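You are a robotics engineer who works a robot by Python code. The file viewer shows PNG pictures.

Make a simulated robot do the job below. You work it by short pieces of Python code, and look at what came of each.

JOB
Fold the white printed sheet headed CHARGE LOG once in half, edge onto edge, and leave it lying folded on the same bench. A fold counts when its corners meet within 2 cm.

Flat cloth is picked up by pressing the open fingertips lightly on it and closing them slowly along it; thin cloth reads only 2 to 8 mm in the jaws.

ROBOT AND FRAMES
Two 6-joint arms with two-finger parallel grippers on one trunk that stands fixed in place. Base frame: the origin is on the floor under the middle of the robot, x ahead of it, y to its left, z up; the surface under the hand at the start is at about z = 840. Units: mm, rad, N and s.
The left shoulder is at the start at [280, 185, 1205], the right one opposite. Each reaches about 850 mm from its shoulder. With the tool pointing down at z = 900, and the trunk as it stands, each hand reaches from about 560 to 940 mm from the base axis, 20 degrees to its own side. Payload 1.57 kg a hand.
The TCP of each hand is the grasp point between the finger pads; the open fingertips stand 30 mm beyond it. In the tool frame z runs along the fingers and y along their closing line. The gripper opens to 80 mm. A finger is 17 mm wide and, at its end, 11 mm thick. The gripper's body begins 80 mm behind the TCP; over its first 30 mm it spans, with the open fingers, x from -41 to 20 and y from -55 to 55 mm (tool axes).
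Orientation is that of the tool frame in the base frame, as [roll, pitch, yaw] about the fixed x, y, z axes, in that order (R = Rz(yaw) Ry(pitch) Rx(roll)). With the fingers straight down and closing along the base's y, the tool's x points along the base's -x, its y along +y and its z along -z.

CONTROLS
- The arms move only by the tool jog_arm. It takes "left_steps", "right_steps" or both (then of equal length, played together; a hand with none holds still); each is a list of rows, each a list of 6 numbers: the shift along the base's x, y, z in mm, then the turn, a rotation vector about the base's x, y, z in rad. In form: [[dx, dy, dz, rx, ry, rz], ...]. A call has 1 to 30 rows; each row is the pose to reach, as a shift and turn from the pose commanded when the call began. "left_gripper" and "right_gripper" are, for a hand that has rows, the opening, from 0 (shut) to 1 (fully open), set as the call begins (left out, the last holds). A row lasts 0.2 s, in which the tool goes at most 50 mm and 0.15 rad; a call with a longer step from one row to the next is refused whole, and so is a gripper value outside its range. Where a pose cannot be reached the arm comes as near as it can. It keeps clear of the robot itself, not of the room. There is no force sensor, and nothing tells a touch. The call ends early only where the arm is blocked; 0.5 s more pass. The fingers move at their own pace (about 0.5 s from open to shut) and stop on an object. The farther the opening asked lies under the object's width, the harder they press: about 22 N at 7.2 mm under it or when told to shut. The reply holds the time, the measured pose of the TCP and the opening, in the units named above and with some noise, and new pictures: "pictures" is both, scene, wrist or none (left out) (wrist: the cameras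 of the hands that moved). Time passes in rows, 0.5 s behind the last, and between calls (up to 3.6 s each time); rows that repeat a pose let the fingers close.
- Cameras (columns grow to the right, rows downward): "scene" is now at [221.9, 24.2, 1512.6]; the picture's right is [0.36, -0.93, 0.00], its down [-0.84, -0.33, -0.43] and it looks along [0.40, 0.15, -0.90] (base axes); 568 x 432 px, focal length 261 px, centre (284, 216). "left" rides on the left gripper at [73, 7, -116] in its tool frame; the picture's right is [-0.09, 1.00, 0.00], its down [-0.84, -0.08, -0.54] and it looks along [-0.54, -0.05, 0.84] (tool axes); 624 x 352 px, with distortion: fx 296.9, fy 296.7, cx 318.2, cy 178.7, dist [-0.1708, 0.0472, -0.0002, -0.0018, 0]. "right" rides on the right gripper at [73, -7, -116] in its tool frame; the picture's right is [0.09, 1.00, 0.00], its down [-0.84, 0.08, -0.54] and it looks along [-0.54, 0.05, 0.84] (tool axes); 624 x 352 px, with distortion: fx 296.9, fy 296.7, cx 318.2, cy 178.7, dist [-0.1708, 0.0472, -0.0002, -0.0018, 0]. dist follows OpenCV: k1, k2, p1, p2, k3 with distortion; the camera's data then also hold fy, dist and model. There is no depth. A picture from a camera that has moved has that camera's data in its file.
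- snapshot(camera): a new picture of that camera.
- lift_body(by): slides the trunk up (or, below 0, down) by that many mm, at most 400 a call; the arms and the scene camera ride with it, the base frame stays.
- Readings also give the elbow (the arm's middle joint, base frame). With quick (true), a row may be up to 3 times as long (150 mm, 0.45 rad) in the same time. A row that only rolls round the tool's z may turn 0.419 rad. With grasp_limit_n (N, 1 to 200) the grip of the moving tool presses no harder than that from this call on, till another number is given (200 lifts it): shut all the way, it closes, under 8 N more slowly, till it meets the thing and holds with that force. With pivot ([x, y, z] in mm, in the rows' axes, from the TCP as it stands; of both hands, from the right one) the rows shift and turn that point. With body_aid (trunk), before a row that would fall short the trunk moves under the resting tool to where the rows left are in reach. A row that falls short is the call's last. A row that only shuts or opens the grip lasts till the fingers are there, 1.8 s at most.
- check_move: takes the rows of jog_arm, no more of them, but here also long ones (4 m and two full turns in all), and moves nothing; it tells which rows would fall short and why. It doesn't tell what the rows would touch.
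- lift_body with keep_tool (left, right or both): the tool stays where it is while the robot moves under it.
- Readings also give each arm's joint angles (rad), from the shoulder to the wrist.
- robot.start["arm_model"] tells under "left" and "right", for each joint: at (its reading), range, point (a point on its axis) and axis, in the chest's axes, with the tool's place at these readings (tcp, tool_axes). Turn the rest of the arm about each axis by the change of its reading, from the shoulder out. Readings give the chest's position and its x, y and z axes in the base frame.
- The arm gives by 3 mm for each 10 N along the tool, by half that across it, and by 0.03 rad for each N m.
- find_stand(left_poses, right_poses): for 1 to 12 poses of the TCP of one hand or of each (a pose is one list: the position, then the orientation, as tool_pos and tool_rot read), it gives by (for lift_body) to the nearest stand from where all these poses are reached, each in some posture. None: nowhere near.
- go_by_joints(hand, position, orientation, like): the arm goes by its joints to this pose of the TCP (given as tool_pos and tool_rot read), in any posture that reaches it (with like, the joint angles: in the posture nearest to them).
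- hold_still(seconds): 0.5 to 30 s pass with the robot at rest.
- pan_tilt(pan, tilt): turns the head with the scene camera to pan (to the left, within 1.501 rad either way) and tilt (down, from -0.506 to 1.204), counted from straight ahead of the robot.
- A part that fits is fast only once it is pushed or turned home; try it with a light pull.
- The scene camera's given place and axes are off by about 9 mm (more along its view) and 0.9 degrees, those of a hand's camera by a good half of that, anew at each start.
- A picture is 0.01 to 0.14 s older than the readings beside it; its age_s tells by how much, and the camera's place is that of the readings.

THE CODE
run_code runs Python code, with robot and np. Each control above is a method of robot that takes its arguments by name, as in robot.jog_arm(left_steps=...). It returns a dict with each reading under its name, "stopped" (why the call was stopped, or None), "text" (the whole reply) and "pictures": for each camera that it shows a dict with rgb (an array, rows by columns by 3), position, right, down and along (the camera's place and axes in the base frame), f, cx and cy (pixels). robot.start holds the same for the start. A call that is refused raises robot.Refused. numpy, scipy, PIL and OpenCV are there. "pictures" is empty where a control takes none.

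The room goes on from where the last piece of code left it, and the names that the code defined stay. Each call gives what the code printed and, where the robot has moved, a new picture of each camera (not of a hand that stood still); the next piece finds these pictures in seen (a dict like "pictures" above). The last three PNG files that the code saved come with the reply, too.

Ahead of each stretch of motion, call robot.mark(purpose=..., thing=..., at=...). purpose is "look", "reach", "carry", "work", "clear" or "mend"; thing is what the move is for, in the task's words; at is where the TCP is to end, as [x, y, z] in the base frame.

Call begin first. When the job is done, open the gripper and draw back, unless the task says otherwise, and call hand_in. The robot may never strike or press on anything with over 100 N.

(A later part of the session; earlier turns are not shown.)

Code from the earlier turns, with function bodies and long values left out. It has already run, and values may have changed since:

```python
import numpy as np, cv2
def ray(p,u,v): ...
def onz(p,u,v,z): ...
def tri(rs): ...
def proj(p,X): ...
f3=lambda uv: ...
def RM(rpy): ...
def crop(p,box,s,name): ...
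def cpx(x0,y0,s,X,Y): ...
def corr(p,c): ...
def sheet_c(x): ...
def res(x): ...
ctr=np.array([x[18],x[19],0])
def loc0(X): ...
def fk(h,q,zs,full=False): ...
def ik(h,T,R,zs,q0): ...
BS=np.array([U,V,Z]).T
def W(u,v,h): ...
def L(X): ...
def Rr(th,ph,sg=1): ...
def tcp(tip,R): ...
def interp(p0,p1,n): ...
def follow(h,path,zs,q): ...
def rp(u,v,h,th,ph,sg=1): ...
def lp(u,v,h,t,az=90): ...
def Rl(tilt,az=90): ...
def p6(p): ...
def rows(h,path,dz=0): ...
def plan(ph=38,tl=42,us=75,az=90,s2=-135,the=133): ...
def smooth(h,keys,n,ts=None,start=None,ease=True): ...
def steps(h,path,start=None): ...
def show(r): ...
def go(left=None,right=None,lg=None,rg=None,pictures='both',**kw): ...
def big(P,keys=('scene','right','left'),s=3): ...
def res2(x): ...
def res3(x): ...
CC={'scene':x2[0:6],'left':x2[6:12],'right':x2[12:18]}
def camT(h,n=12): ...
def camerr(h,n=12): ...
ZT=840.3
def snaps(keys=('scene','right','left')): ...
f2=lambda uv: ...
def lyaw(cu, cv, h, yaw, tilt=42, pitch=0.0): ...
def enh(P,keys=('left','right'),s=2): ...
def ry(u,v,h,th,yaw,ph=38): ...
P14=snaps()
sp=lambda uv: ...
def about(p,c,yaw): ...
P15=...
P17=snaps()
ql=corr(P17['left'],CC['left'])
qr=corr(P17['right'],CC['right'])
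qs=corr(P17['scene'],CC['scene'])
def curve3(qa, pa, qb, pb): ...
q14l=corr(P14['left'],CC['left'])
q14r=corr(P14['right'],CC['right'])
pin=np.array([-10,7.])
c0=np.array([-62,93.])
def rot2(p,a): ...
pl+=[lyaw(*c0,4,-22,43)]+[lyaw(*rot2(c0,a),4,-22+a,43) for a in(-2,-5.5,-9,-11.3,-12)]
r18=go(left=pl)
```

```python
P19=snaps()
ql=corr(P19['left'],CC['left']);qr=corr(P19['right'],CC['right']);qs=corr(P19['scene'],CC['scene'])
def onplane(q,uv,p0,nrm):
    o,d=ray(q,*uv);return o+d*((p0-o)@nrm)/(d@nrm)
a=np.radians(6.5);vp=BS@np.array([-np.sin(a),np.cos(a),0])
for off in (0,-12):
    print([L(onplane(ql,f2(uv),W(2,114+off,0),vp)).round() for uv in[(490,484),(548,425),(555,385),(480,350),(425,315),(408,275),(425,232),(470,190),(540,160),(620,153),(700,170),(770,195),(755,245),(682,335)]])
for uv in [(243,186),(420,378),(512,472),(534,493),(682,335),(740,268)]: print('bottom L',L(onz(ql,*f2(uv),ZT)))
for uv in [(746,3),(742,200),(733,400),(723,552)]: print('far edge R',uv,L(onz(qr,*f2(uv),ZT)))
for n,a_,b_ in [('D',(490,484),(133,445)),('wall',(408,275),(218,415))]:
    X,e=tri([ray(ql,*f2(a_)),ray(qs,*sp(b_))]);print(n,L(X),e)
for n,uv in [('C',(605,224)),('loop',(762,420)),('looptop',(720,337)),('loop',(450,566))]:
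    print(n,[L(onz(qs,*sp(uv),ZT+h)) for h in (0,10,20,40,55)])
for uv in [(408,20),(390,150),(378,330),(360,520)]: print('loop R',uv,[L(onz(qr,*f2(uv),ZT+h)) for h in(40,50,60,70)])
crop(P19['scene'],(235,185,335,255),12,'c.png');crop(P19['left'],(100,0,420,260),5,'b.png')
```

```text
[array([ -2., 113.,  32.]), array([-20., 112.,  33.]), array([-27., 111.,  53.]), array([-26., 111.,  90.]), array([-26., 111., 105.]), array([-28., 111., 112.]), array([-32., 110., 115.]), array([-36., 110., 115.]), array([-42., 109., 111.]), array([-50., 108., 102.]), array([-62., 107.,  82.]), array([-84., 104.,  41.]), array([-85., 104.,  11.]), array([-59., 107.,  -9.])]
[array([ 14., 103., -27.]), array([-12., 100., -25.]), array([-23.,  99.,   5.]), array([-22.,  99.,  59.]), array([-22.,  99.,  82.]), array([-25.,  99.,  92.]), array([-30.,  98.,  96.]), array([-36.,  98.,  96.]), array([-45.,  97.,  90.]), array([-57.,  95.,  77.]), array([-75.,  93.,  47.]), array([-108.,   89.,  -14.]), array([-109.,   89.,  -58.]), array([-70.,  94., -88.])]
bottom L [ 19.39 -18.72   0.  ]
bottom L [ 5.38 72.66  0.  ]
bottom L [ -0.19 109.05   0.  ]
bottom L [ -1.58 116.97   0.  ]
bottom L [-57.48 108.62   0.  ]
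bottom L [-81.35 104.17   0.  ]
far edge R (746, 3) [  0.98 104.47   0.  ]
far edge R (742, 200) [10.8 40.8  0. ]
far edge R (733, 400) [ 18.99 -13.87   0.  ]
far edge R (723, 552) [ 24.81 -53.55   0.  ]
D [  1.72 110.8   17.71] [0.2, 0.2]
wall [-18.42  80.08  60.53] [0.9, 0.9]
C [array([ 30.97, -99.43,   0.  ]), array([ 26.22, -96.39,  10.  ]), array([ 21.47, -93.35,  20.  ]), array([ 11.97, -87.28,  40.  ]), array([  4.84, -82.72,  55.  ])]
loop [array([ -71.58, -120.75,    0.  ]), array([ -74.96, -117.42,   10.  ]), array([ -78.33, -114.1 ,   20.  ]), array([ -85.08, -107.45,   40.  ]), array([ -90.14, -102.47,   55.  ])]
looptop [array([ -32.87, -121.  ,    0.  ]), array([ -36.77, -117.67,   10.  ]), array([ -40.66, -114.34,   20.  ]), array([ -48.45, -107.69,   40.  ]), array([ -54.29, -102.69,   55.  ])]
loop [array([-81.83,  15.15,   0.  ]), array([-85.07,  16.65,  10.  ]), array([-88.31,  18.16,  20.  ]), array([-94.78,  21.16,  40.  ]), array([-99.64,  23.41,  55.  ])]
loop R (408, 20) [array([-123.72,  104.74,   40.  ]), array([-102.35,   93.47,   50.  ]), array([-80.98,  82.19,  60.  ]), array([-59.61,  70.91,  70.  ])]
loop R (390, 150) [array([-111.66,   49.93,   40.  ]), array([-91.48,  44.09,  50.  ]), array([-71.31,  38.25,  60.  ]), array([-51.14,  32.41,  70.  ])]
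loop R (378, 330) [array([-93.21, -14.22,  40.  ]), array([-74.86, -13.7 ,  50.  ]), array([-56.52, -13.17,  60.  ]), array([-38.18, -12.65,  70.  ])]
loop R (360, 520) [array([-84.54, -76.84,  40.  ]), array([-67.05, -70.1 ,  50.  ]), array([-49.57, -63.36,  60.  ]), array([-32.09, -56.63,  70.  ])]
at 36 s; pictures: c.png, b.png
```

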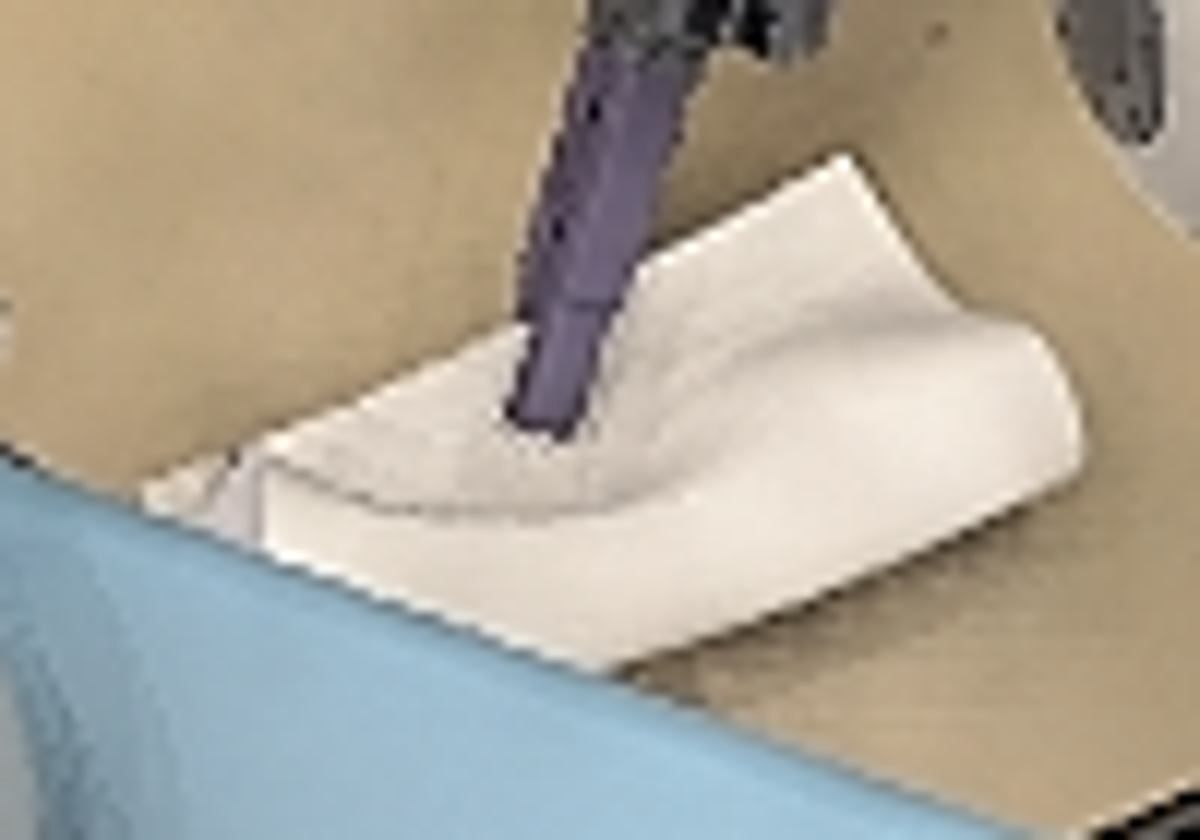

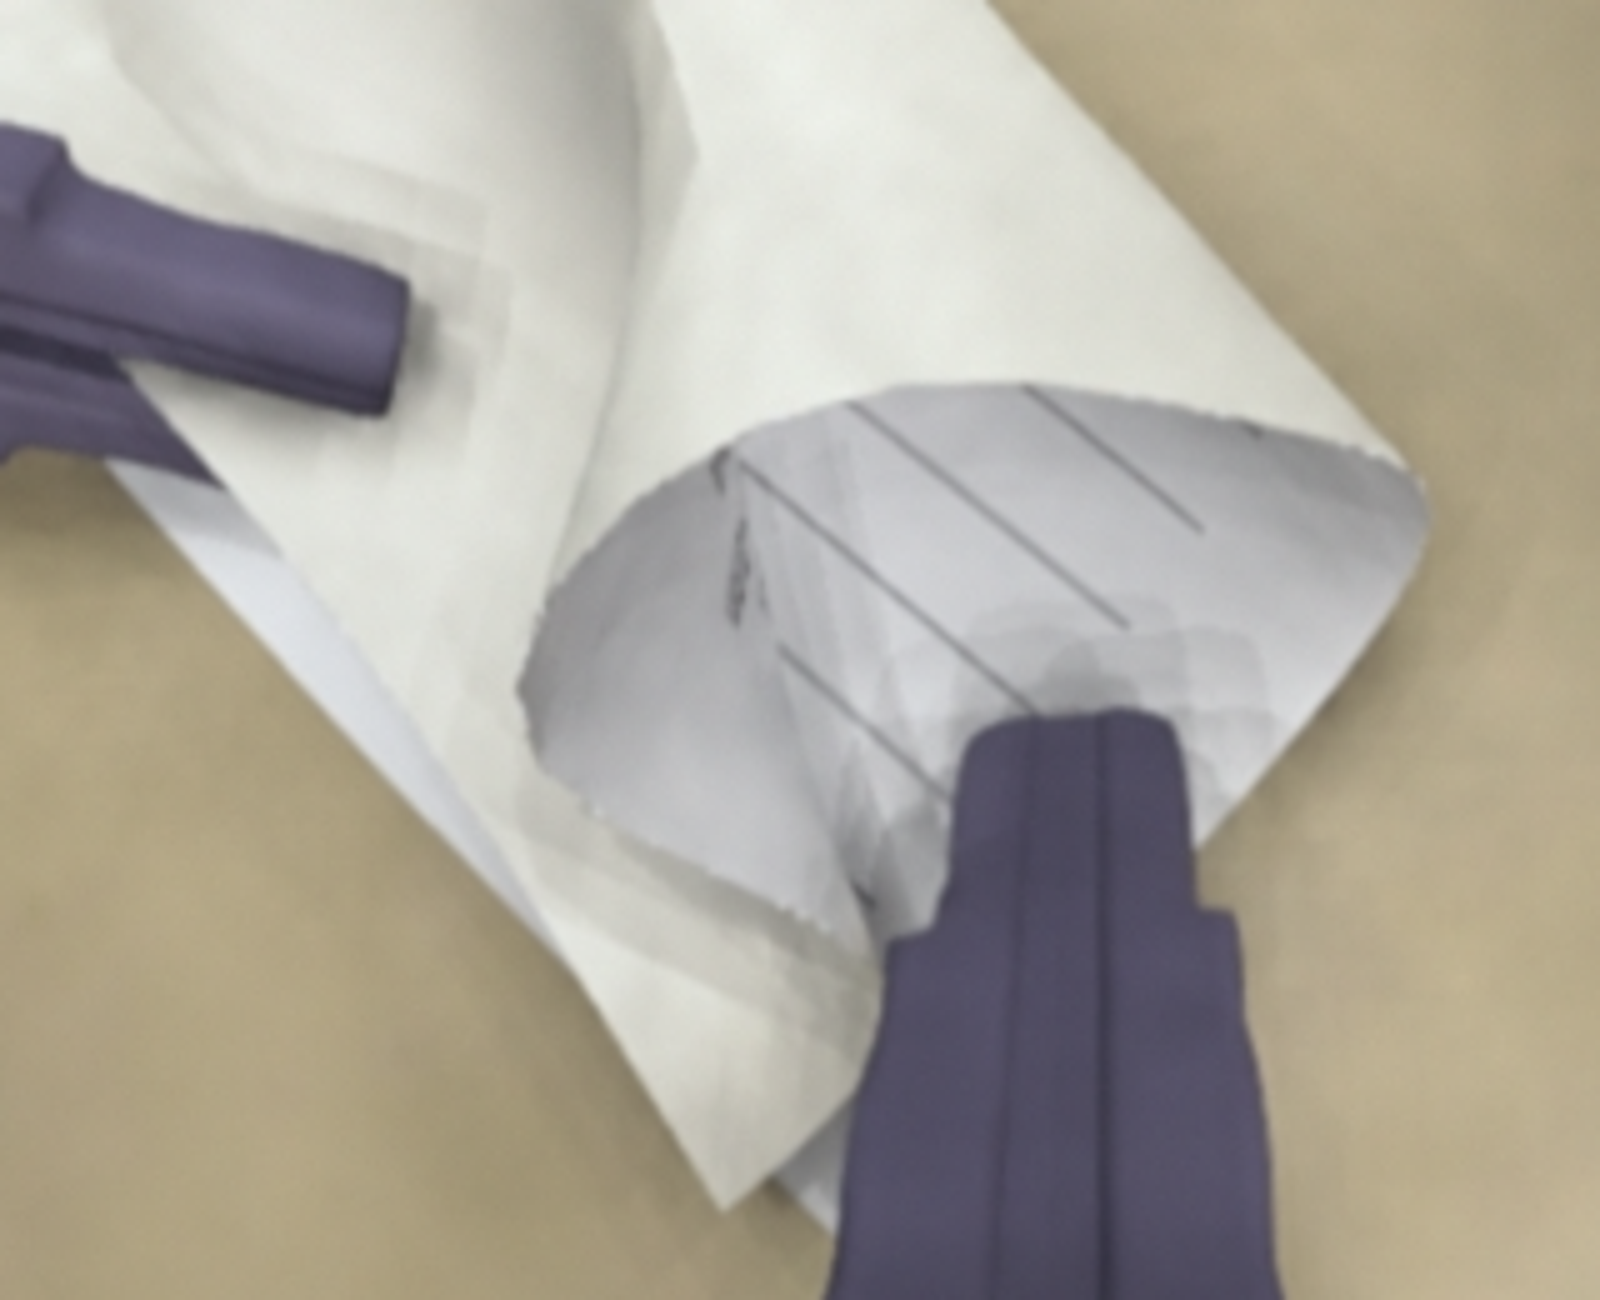

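```python
keys=[lyaw(-44,103,11,-34,43),lyaw(-45,128,22,-34,42),lyaw(-38,138,55,-35,41),lyaw(-22,120,88,-36,40)]
pl=smooth('left',keys,9)
for (T,R),(q,e) in zip(pl,follow('left',pl,1274.5,r18['left_joint angles'])): print(L(T+30*R[:,2]),np.round(q,2),round(e,1))
robot.mark(purpose='clear',thing='left fingers from the lower half of the white printed sheet',at=[float(a) for a in pl[-1][0]])
r20=go(left=pl)
if r20:
    P20=snaps();crop(P20['scene'],(230,170,350,260),8,'c.png');enh(P20)
```

```text
[-47.74  98.68  12.16] [ 0.91  1.35  0.    2.29  1.46  0.53 -0.78] 0.0
[-49.4  109.3   16.73] [ 0.95  1.33  0.    2.31  1.43  0.5  -0.78] 0.0
[-48.53 122.71  21.6 ] [ 1.    1.31  0.    2.32  1.36  0.47 -0.76] 0.0
[-44.7  128.4   33.26] [ 1.02  1.26  0.    2.34  1.31  0.46 -0.71] 0.0
[-41.8  132.52  48.92] [ 1.02  1.2   0.    2.37  1.24  0.46 -0.64] 0.0
[-40.49 132.26  62.07] [ 1.01  1.15  0.    2.4   1.21  0.46 -0.61] 0.0
[-35.72 127.46  73.13] [ 0.98  1.1   0.    2.42  1.2   0.48 -0.56] 0.0
[-29.97 120.89  81.93] [ 0.94  1.06  0.    2.43  1.19  0.5  -0.52] 0.0
[-25.53 115.15  88.  ] [ 0.91  1.04  0.    2.43  1.18  0.51 -0.48] 0.0
t 38.4 stopped None chest [279.1, -0.7, 1274.0]
left tip [-26.83 114.6   87.46] err [-1.2  -0.57 -0.58] rot err mrad [ 1.    4.56 -0.02] open 0.0 q [0.909, 1.038, 0.0, 2.433, 1.183, 0.511, -0.476]
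right tip [-15.47  12.1   12.46] err [-0.04 -0.61  3.89] rot err mrad [ 5.79 -1.21 -0.16] open 1.6 q [-0.635, 1.815, 0.0, 0.435, 0.492, 1.698, 1.41]
at 38 s; pictures: scene, left, c.png, left.png, right.png
```

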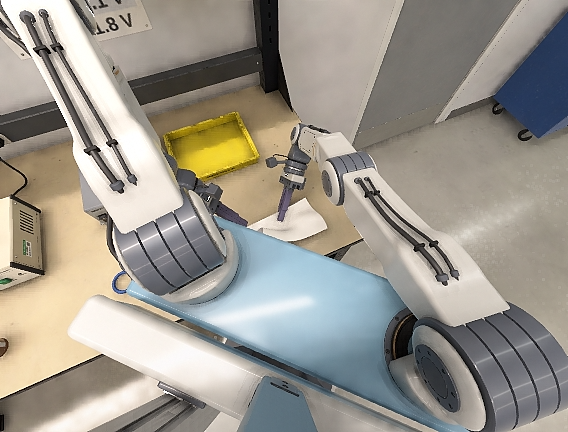

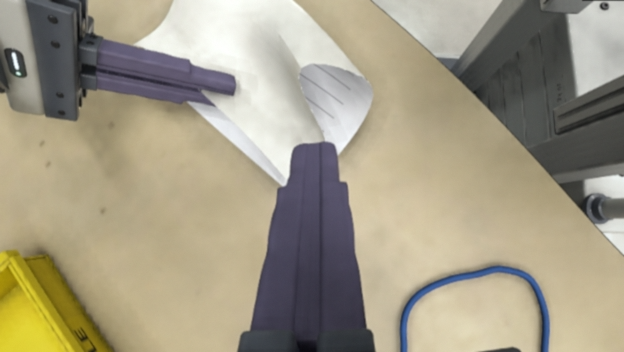

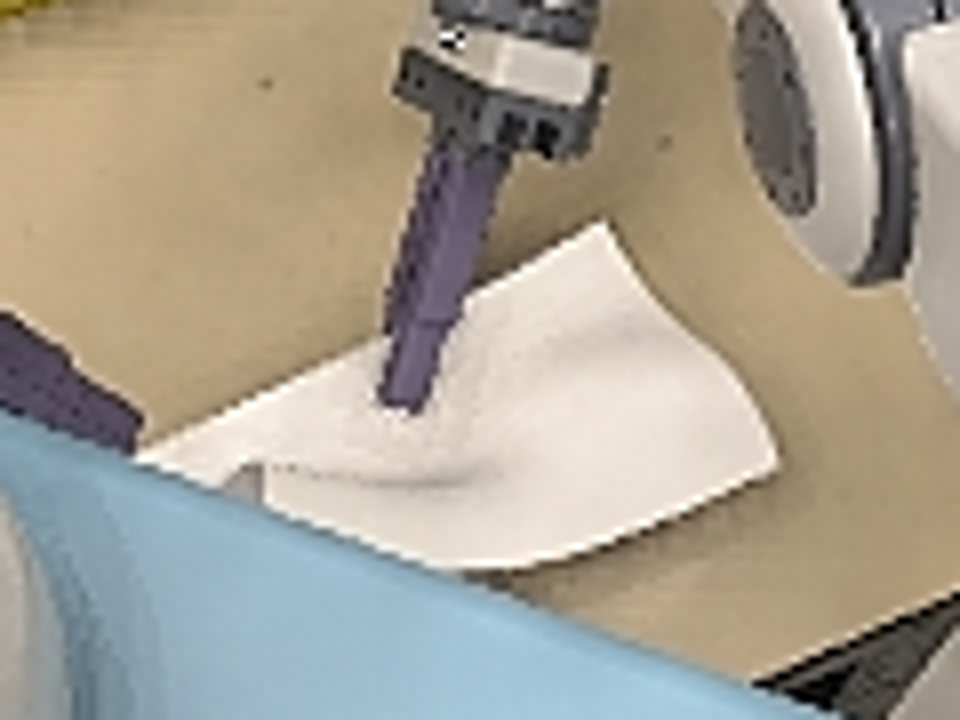

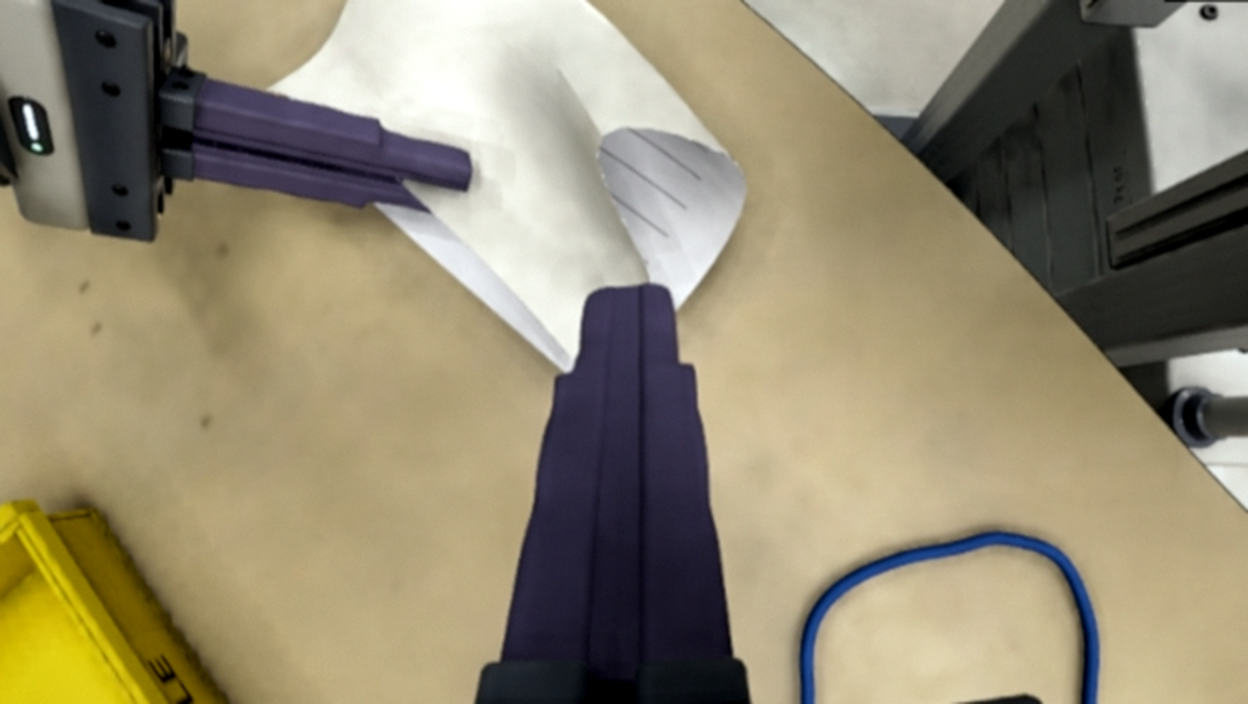

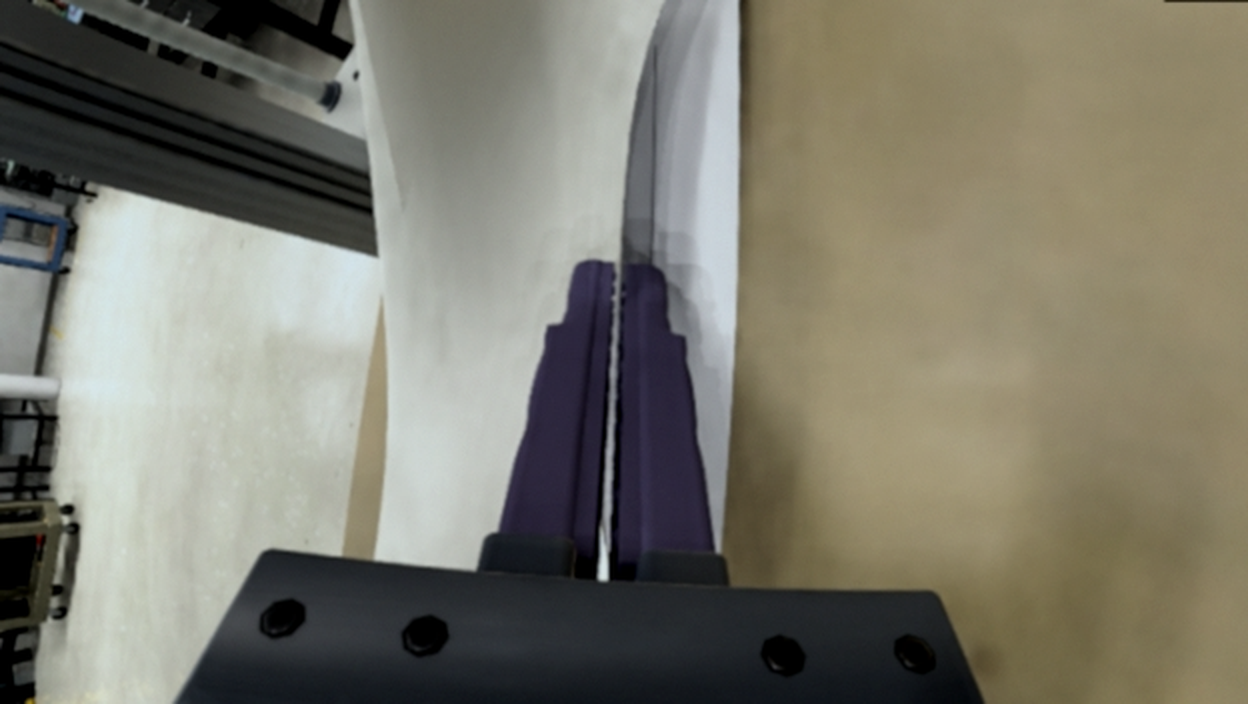

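```python
P21=snaps()
ql=corr(P21['left'],CC['left']);qr=corr(P21['right'],CC['right']);qs=corr(P21['scene'],CC['scene'])
X,e=tri([ray(ql,*f2((598,148))),ray(qs,*sp((262,466)))]);print('wall',L(X),e)
for uv in [(739,3),(739,200),(733,400),(723,552)]: print('far edge R',uv,L(onz(qr,*f2(uv),ZT)))
for n,uv in [('crest',(560,70)),('crest',(615,130)),('crest',(680,135)),('apex',(745,185)),('apex',(660,75)),('apex',(588,3)),('valley',(648,275))]:
    print(n,[L(onz(ql,*f2(uv),ZT+h)) for h in (10,25,40,55,70)])
for n,uv in [('C',(605,222)),('loop',(780,462)),('looptop',(730,375)),('loop',(620,540)),('loop',(480,570)),('crest',(460,485)),('crest',(350,478))]:
    print(n,[L(onz(qs,*sp(uv),ZT+h)) for h in (10,25,40,55)])
for uv in [(350,3),(372,180),(385,330),(378,540)]: print('loop R',uv,[L(onz(qr,*f2(uv),ZT+h)) for h in(40,50,60,70)])
crop(P21['scene'],(235,185,335,255),12,'c.png');crop(P21['left'],(120,0,400,200),5,'b.png')
```

```text
wall [-51.14  73.    84.71] [1.0, 1.0]
far edge R (739, 3) [ -1.92 105.29   0.  ]
far edge R (739, 200) [ 9.74 40.95  0.  ]
far edge R (733, 400) [ 19.08 -13.73   0.  ]
far edge R (723, 552) [ 25.05 -53.35   0.  ]
crest [array([-79.41,  -3.86,  10.  ]), array([-75.24,   5.94,  25.  ]), array([-71.08,  15.73,  40.  ]), array([-66.91,  25.53,  55.  ]), array([-62.75,  35.32,  70.  ])]
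crest [array([-78.11,  34.99,  10.  ]), array([-74.03,  42.22,  25.  ]), array([-69.95,  49.46,  40.  ]), array([-65.87,  56.69,  55.  ]), array([-61.79,  63.93,  70.  ])]
crest [array([-96.61,  54.99,  10.  ]), array([-91.31,  60.91,  25.  ]), array([-86.01,  66.83,  40.  ]), array([-80.71,  72.74,  55.  ]), array([-75.41,  78.66,  70.  ])]
apex [array([-101.52,   89.14,   10.  ]), array([-95.9,  92.8,  25. ]), array([-90.28,  96.47,  40.  ]), array([-84.65, 100.13,  55.  ]), array([-79.03, 103.8 ,  70.  ])]
apex [array([-109.32,   27.92,   10.  ]), array([-103.18,   35.62,   25.  ]), array([-97.05,  43.32,  40.  ]), array([-90.91,  51.02,  55.  ]), array([-84.77,  58.72,  70.  ])]
apex [array([-110.7 ,  -22.68,   10.  ]), array([-104.48,  -11.64,   25.  ]), array([-98.25,  -0.61,  40.  ]), array([-92.02,  10.43,  55.  ]), array([-85.79,  21.46,  70.  ])]
valley [array([-47.3 ,  91.74,  10.  ]), array([-45.25,  95.23,  25.  ]), array([-43.2 ,  98.73,  40.  ]), array([-41.15, 102.22,  55.  ]), array([-39.1 , 105.72,  70.  ])]
C [array([ 27.08, -96.65,  10.  ]), array([ 19.94, -92.09,  25.  ]), array([ 12.81, -87.52,  40.  ]), array([  5.67, -82.96,  55.  ])]
loop [array([ -93.23, -116.05,   10.  ]), array([ -97.91, -111.09,   25.  ]), array([-102.6 , -106.13,   40.  ]), array([-107.28, -101.17,   55.  ])]
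looptop [array([ -53.03, -114.11,   10.  ]), array([ -58.53, -109.19,   25.  ]), array([ -64.04, -104.27,   40.  ]), array([-69.54, -99.35,  55.  ])]
loop [array([-99.28, -46.32,  10.  ]), array([-103.84,  -42.79,   25.  ]), array([-108.4 ,  -39.25,   40.  ]), array([-112.96,  -35.71,   55.  ])]
loop [array([-90.64,   6.97,  10.  ]), array([-95.38,   9.42,  25.  ]), array([-100.11,   11.86,   40.  ]), array([-104.85,   14.31,   55.  ])]
crest [array([-56.39,   0.9 ,  10.  ]), array([-61.83,   3.47,  25.  ]), array([-67.26,   6.05,  40.  ]), array([-72.7 ,   8.62,  55.  ])]
crest [array([-38.18,  38.56,  10.  ]), array([-43.99,  40.36,  25.  ]), array([-49.79,  42.17,  40.  ]), array([-55.6 ,  43.97,  55.  ])]
loop R (350, 3) [array([-188.36,  130.78,   40.  ]), array([-160.58,  116.92,   50.  ]), array([-132.81,  103.05,   60.  ]), array([-105.03,   89.18,   70.  ])]
loop R (372, 180) [array([-120.35,   38.91,   40.  ]), array([-99.32,  34.16,  50.  ]), array([-78.29,  29.4 ,  60.  ]), array([-57.26,  24.65,  70.  ])]
loop R (385, 330) [array([-88.35, -13.92,  40.  ]), array([-70.49, -13.43,  50.  ]), array([-52.64, -12.95,  60.  ]), array([-34.78, -12.46,  70.  ])]
loop R (378, 540) [array([-71.14, -79.07,  40.  ]), array([-54.99, -72.12,  50.  ]), array([-38.84, -65.17,  60.  ]), array([-22.7 , -58.21,  70.  ])]
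at 38 s; pictures: c.png, b.png
```

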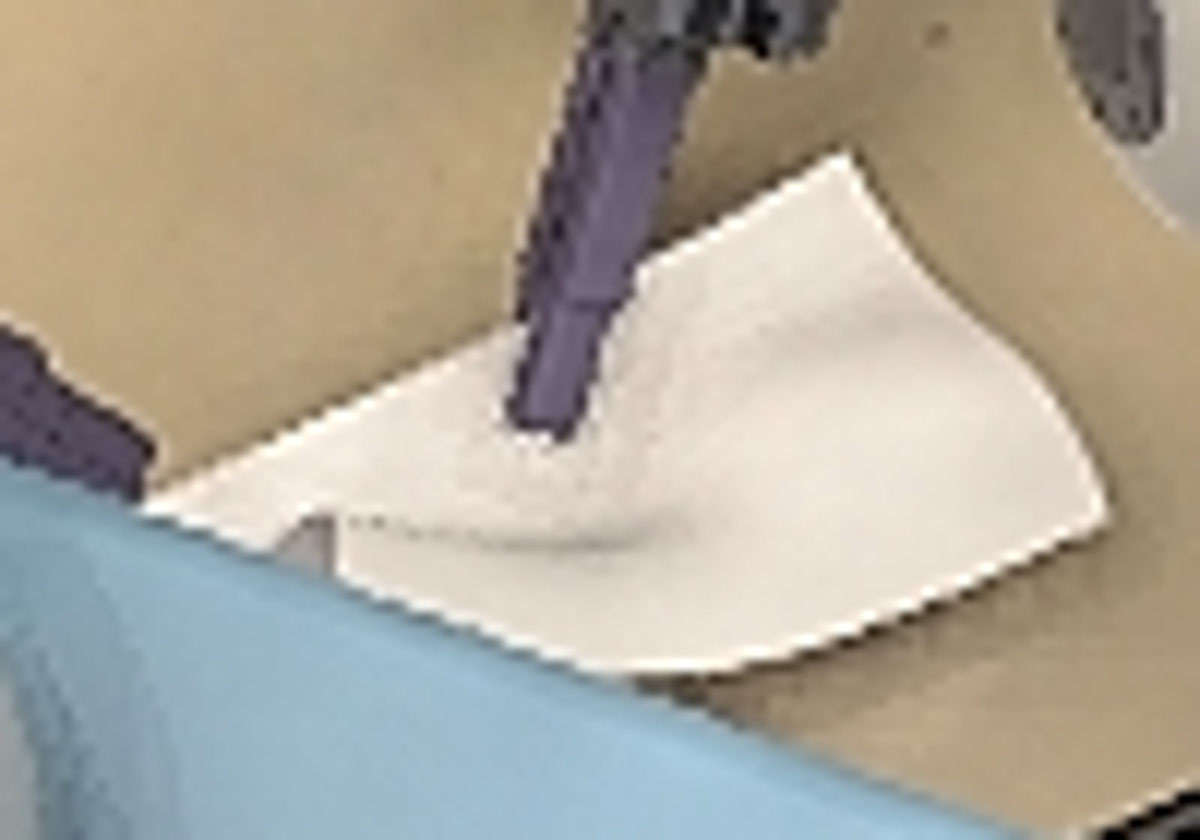

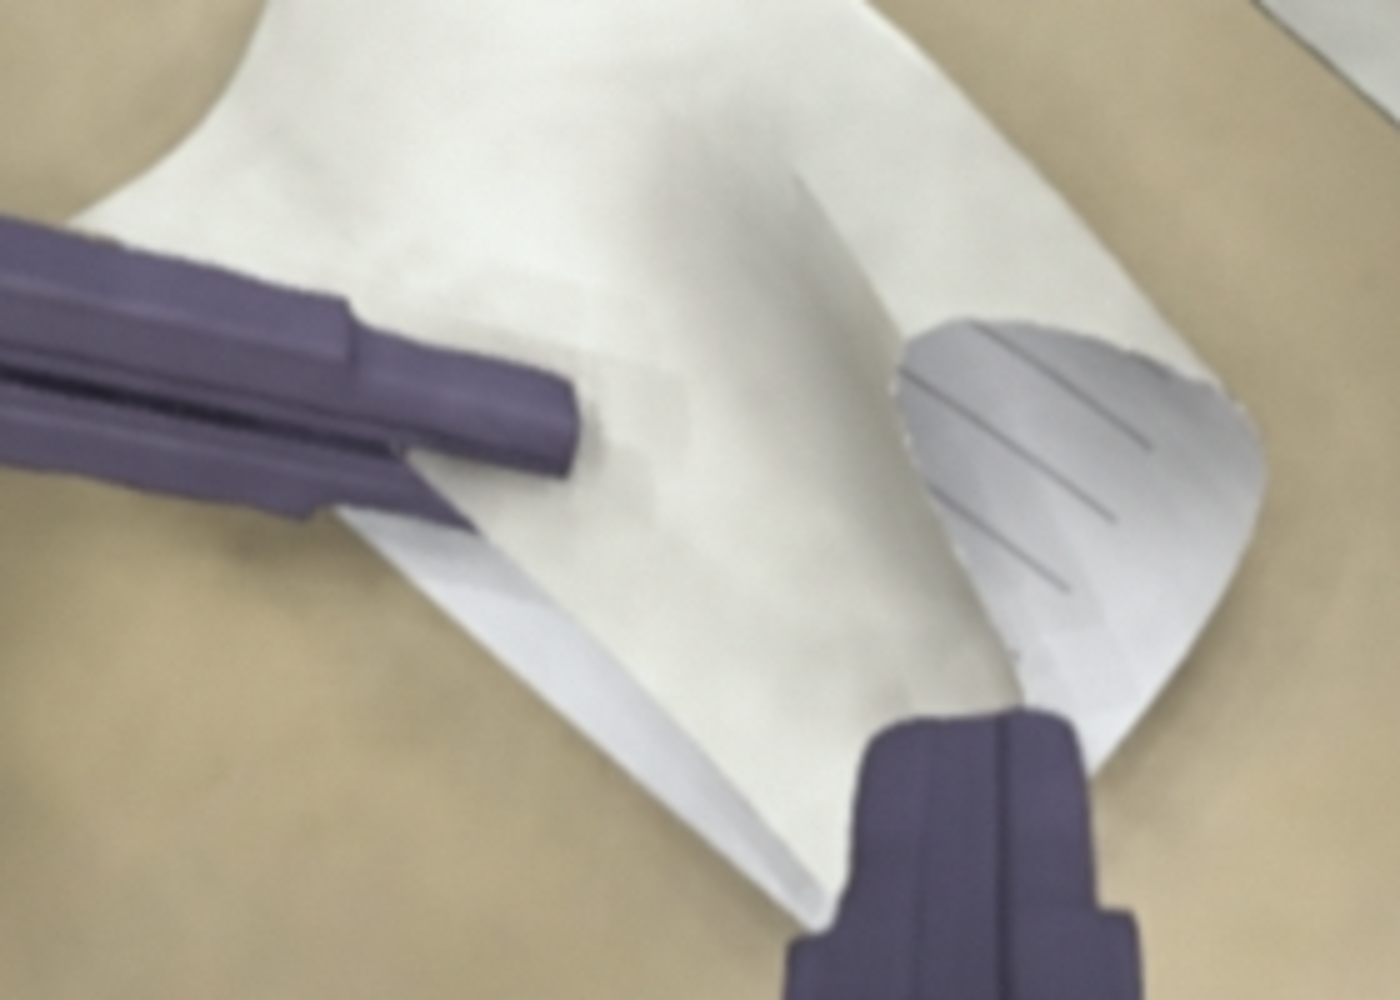

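```python
keys=[lyaw(-18,72,92,-36,40),lyaw(-34,25,80,-35,40),lyaw(-52,2,54,-34,40),lyaw(-68,-3,31,-35,40),lyaw(-84,-6,15,-37,40),lyaw(-100,-9,11,-39,40),lyaw(-114,-11,10.5,-42,40)]
pl=smooth('left',keys,18)
for (T,R),(q,e) in zip(pl,follow('left',pl,1274.5,r20['left_joint angles'])): print(L(T+30*R[:,2]),np.round(q,2),round(e,1))
robot.mark(purpose='work',thing='smooth the top half of the white printed sheet toward the fold',at=[float(a) for a in pl[-1][0]])
r22=go(left=pl)
if r22:
    P22=snaps();crop(P22['scene'],(230,170,350,260),8,'c.png');enh(P22)
```

```text
[-23.54 106.18  89.61] [ 0.88  1.03  0.    2.43  1.22  0.53 -0.48] 0.0
[-21.69  95.11  90.94] [ 0.83  1.03  0.    2.43  1.26  0.54 -0.48] 0.0
[-20.64  82.56  91.74] [ 0.78  1.02  0.    2.43  1.31  0.56 -0.48] 0.0
[-21.21  69.32  92.  ] [ 0.72  1.02  0.    2.43  1.37  0.57 -0.49] 0.0
[-23.84  55.3   91.08] [ 0.66  1.03  0.    2.44  1.45  0.59 -0.51] 0.0
[-28.08  39.96  87.75] [ 0.6   1.04  0.    2.44  1.54  0.61 -0.55] 0.0
[-34.06  25.62  82.67] [ 0.54  1.06  0.    2.44  1.64  0.64 -0.59] 0.0
[-41.61  14.29  75.9 ] [ 0.48  1.09  0.    2.45  1.74  0.66 -0.64] 0.0
[-49.32   4.1   64.61] [ 0.43  1.14  0.    2.44  1.84  0.7  -0.69] 0.0
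[-56.38  -3.91  52.22] [ 0.39  1.19  0.    2.42  1.91  0.73 -0.73] 0.0
[-65.09  -6.88  39.12] [ 0.36  1.24  0.    2.41  1.96  0.75 -0.78] 0.0
[-74.09  -8.51  27.79] [ 0.33  1.29  0.    2.39  2.    0.77 -0.82] 0.0
[-82.46  -9.94  18.38] [ 0.31  1.33  0.    2.38  2.03  0.78 -0.84] 0.0
[-91.38 -11.48  13.61] [ 0.28  1.35  0.    2.37  2.05  0.79 -0.86] 0.0
[-100.78  -13.18   11.32] [ 0.24  1.36  0.    2.38  2.07  0.81 -0.88] 0.0
[-108.12  -14.3    10.77] [ 0.22  1.37  0.    2.38  2.08  0.82 -0.89] 0.0
[-113.82  -15.03   10.56] [ 0.19  1.37  0.    2.39  2.09  0.82 -0.9 ] 0.0
[-118.01  -15.46   10.5 ] [ 0.18  1.37  0.    2.39  2.09  0.82 -0.9 ] 0.0
t 42.6 stopped None chest [279.1, -0.7, 1274.0]
left tip [-120.57  -14.16   10.25] err [-2.49  1.3  -0.28] rot err mrad [-0.57  2.16 -0.72] open 0.0 q [0.178, 1.379, 0.0, 2.386, 2.093, 0.82, -0.904]
right tip [-15.33  12.12  13.27] err [ 0.17 -0.53  4.69] rot err mrad [3.51 1.42 0.78] open 1.6 q [-0.637, 1.815, 0.0, 0.435, 0.49, 1.7, 1.414]
at 43 s; pictures: scene, left, c.png, left.png, right.png
```

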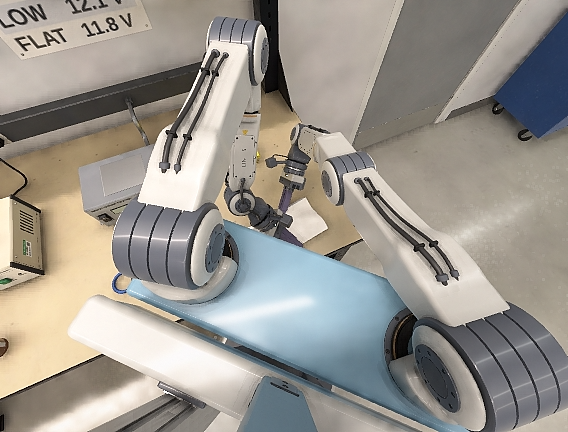

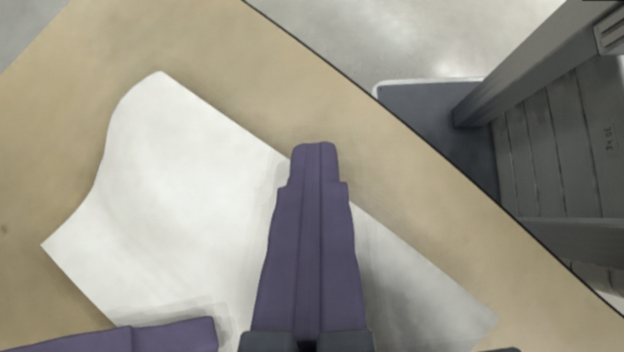

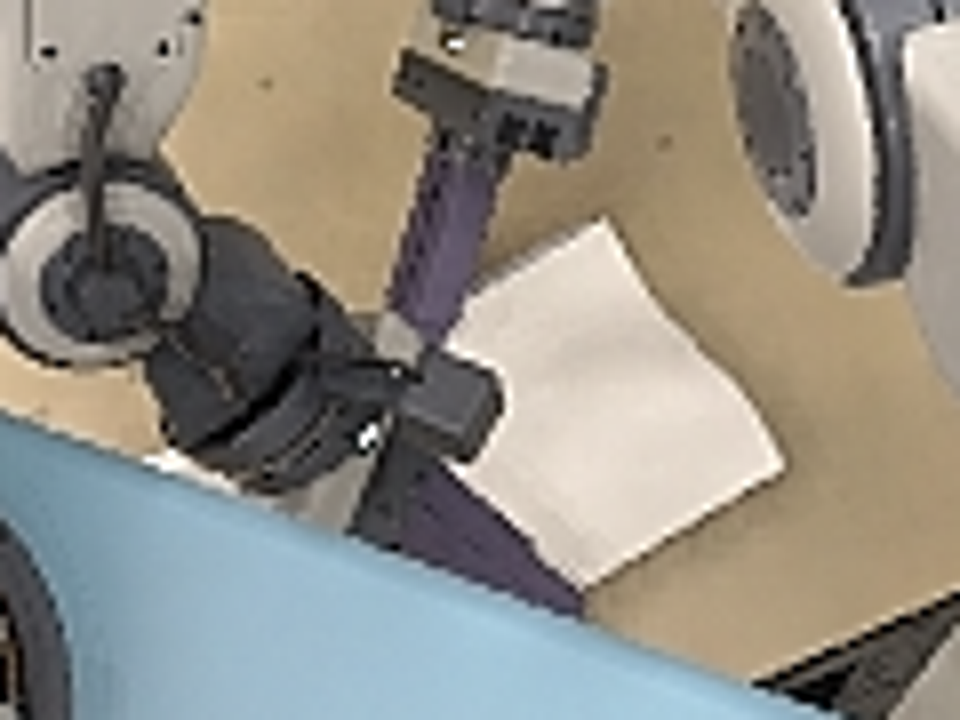

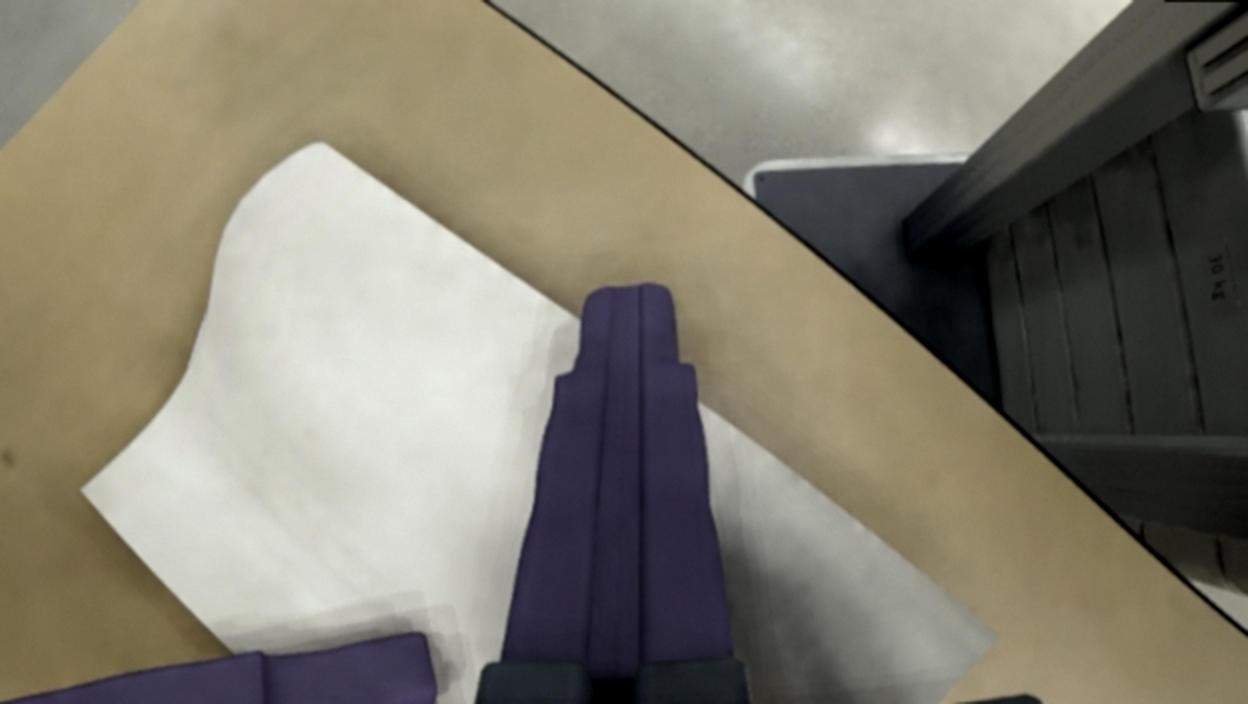

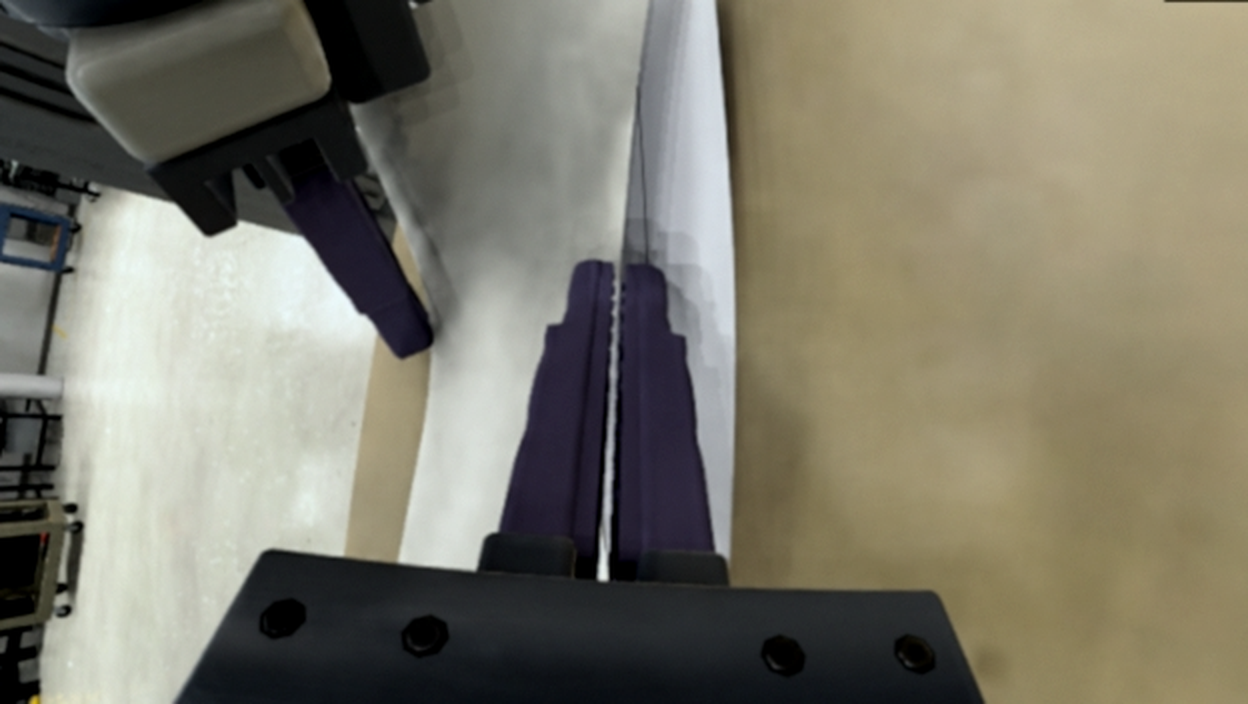

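```python
P23=snaps()
ql=corr(P23['left'],CC['left']);qr=corr(P23['right'],CC['right']);qs=corr(P23['scene'],CC['scene'])
for n,a_,b_ in [('C',(82,490),(604,217)),('foldR',(322,142),(786,465))]:
    X,e=tri([ray(ql,*f2(a_)),ray(qs,*sp(b_))]);print(n,L(X),e)
for uv in [(716,3),(730,170),(736,350),(730,552)]: print('far edge R',uv,[L(onz(qr,*f2(uv),ZT+h)) for h in(0,5)])
for n,uv in [('fold',(322,142)),('fold',(450,232)),('fold',(580,318)),('fold',(700,403)),('fold',(850,516)),('fold',(997,637)),('redge',(240,205)),('redge',(212,290)),('redge',(180,385))]:
    print(n,[L(onz(ql,*f2(uv),ZT+h)) for h in (0,10,20,30,40)])
for uv in [(395,220),(432,330),(425,420),(400,560)]: print('loop R',uv,[L(onz(qr,*f2(uv),ZT+h)) for h in(20,30,40,50)])
crop(P23['scene'],(235,185,335,255),12,'c.png');crop(P23['right'],(120,0,400,300),4,'a.png');enh(P23,('left',),3)
```

```text
C [ 26.8  -94.99  16.4 ] [0.7, 0.7]
foldR [ -94.7  -118.43    7.68] [0.2, 0.2]
far edge R (716, 3) [array([-11.14, 107.89,   0.  ]), array([ -7.48, 103.78,   5.  ])]
far edge R (730, 170) [array([ 4.55, 50.46,  0.  ]), array([ 7.65, 48.38,  5.  ])]
far edge R (736, 350) [array([16.66, -0.26,  0.  ]), array([19.34, -0.55,  5.  ])]
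far edge R (730, 552) [array([ 26.57, -52.75,   0.  ]), array([ 28.89, -51.17,   5.  ])]
fold [array([ -94.33, -125.11,    0.  ]), array([ -95.08, -116.2 ,   10.  ]), array([ -95.83, -107.28,   20.  ]), array([-96.58, -98.37,  30.  ]), array([-97.33, -89.46,  40.  ])]
fold [array([-102.03,  -69.74,    0.  ]), array([-102.29,  -64.32,   10.  ]), array([-102.56,  -58.89,   20.  ]), array([-102.82,  -53.47,   30.  ]), array([-103.09,  -48.04,   40.  ])]
fold [array([-109.66,  -23.7 ,    0.  ]), array([-109.44,  -21.17,   10.  ]), array([-109.23,  -18.65,   20.  ]), array([-109.01,  -16.13,   30.  ]), array([-108.8 ,  -13.61,   40.  ])]
fold [array([-115.  ,   15.98,    0.  ]), array([-114.44,   16.  ,   10.  ]), array([-113.89,   16.02,   20.  ]), array([-113.34,   16.04,   30.  ]), array([-112.79,   16.07,   40.  ])]
fold [array([-120.23,   65.64,    0.  ]), array([-119.35,   62.53,   10.  ]), array([-118.46,   59.42,   20.  ]), array([-117.58,   56.31,   30.  ]), array([-116.7,   53.2,   40. ])]
fold [array([-123.72,  119.43,    0.  ]), array([-122.62,  112.93,   10.  ]), array([-121.52,  106.43,   20.  ]), array([-120.42,   99.93,   30.  ]), array([-119.31,   93.43,   40.  ])]
redge [array([ -61.25, -132.21,    0.  ]), array([ -64.08, -122.85,   10.  ]), array([ -66.92, -113.49,   20.  ]), array([ -69.75, -104.12,   30.  ]), array([-72.59, -94.76,  40.  ])]
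redge [array([ -36.18, -118.27,    0.  ]), array([ -40.59, -109.78,   10.  ]), array([ -45.01, -101.3 ,   20.  ]), array([-49.42, -92.82,  30.  ]), array([-53.84, -84.33,  40.  ])]
redge [array([  -7.81, -104.26,    0.  ]), array([-14.02, -96.66,  10.  ]), array([-20.22, -89.06,  20.  ]), array([-26.42, -81.46,  30.  ]), array([-32.63, -73.86,  40.  ])]
loop R (395, 220) [array([-136.75,   30.2 ,   20.  ]), array([-117.86,   27.03,   30.  ]), array([-98.98,  23.85,  40.  ]), array([-80.1 ,  20.67,  50.  ])]
loop R (432, 330) [array([-93.67, -11.02,  20.  ]), array([-78.34, -10.8 ,  30.  ]), array([-63.01, -10.58,  40.  ]), array([-47.68, -10.35,  50.  ])]
loop R (425, 420) [array([-87.77, -42.75,  20.  ]), array([-72.93, -39.91,  30.  ]), array([-58.09, -37.08,  40.  ]), array([-43.24, -34.24,  50.  ])]
loop R (400, 560) [array([-89.28, -95.48,  20.  ]), array([-74.31, -88.29,  30.  ]), array([-59.34, -81.1 ,  40.  ]), array([-44.37, -73.92,  50.  ])]
at 43 s; pictures: c.png, a.png, left.png
```

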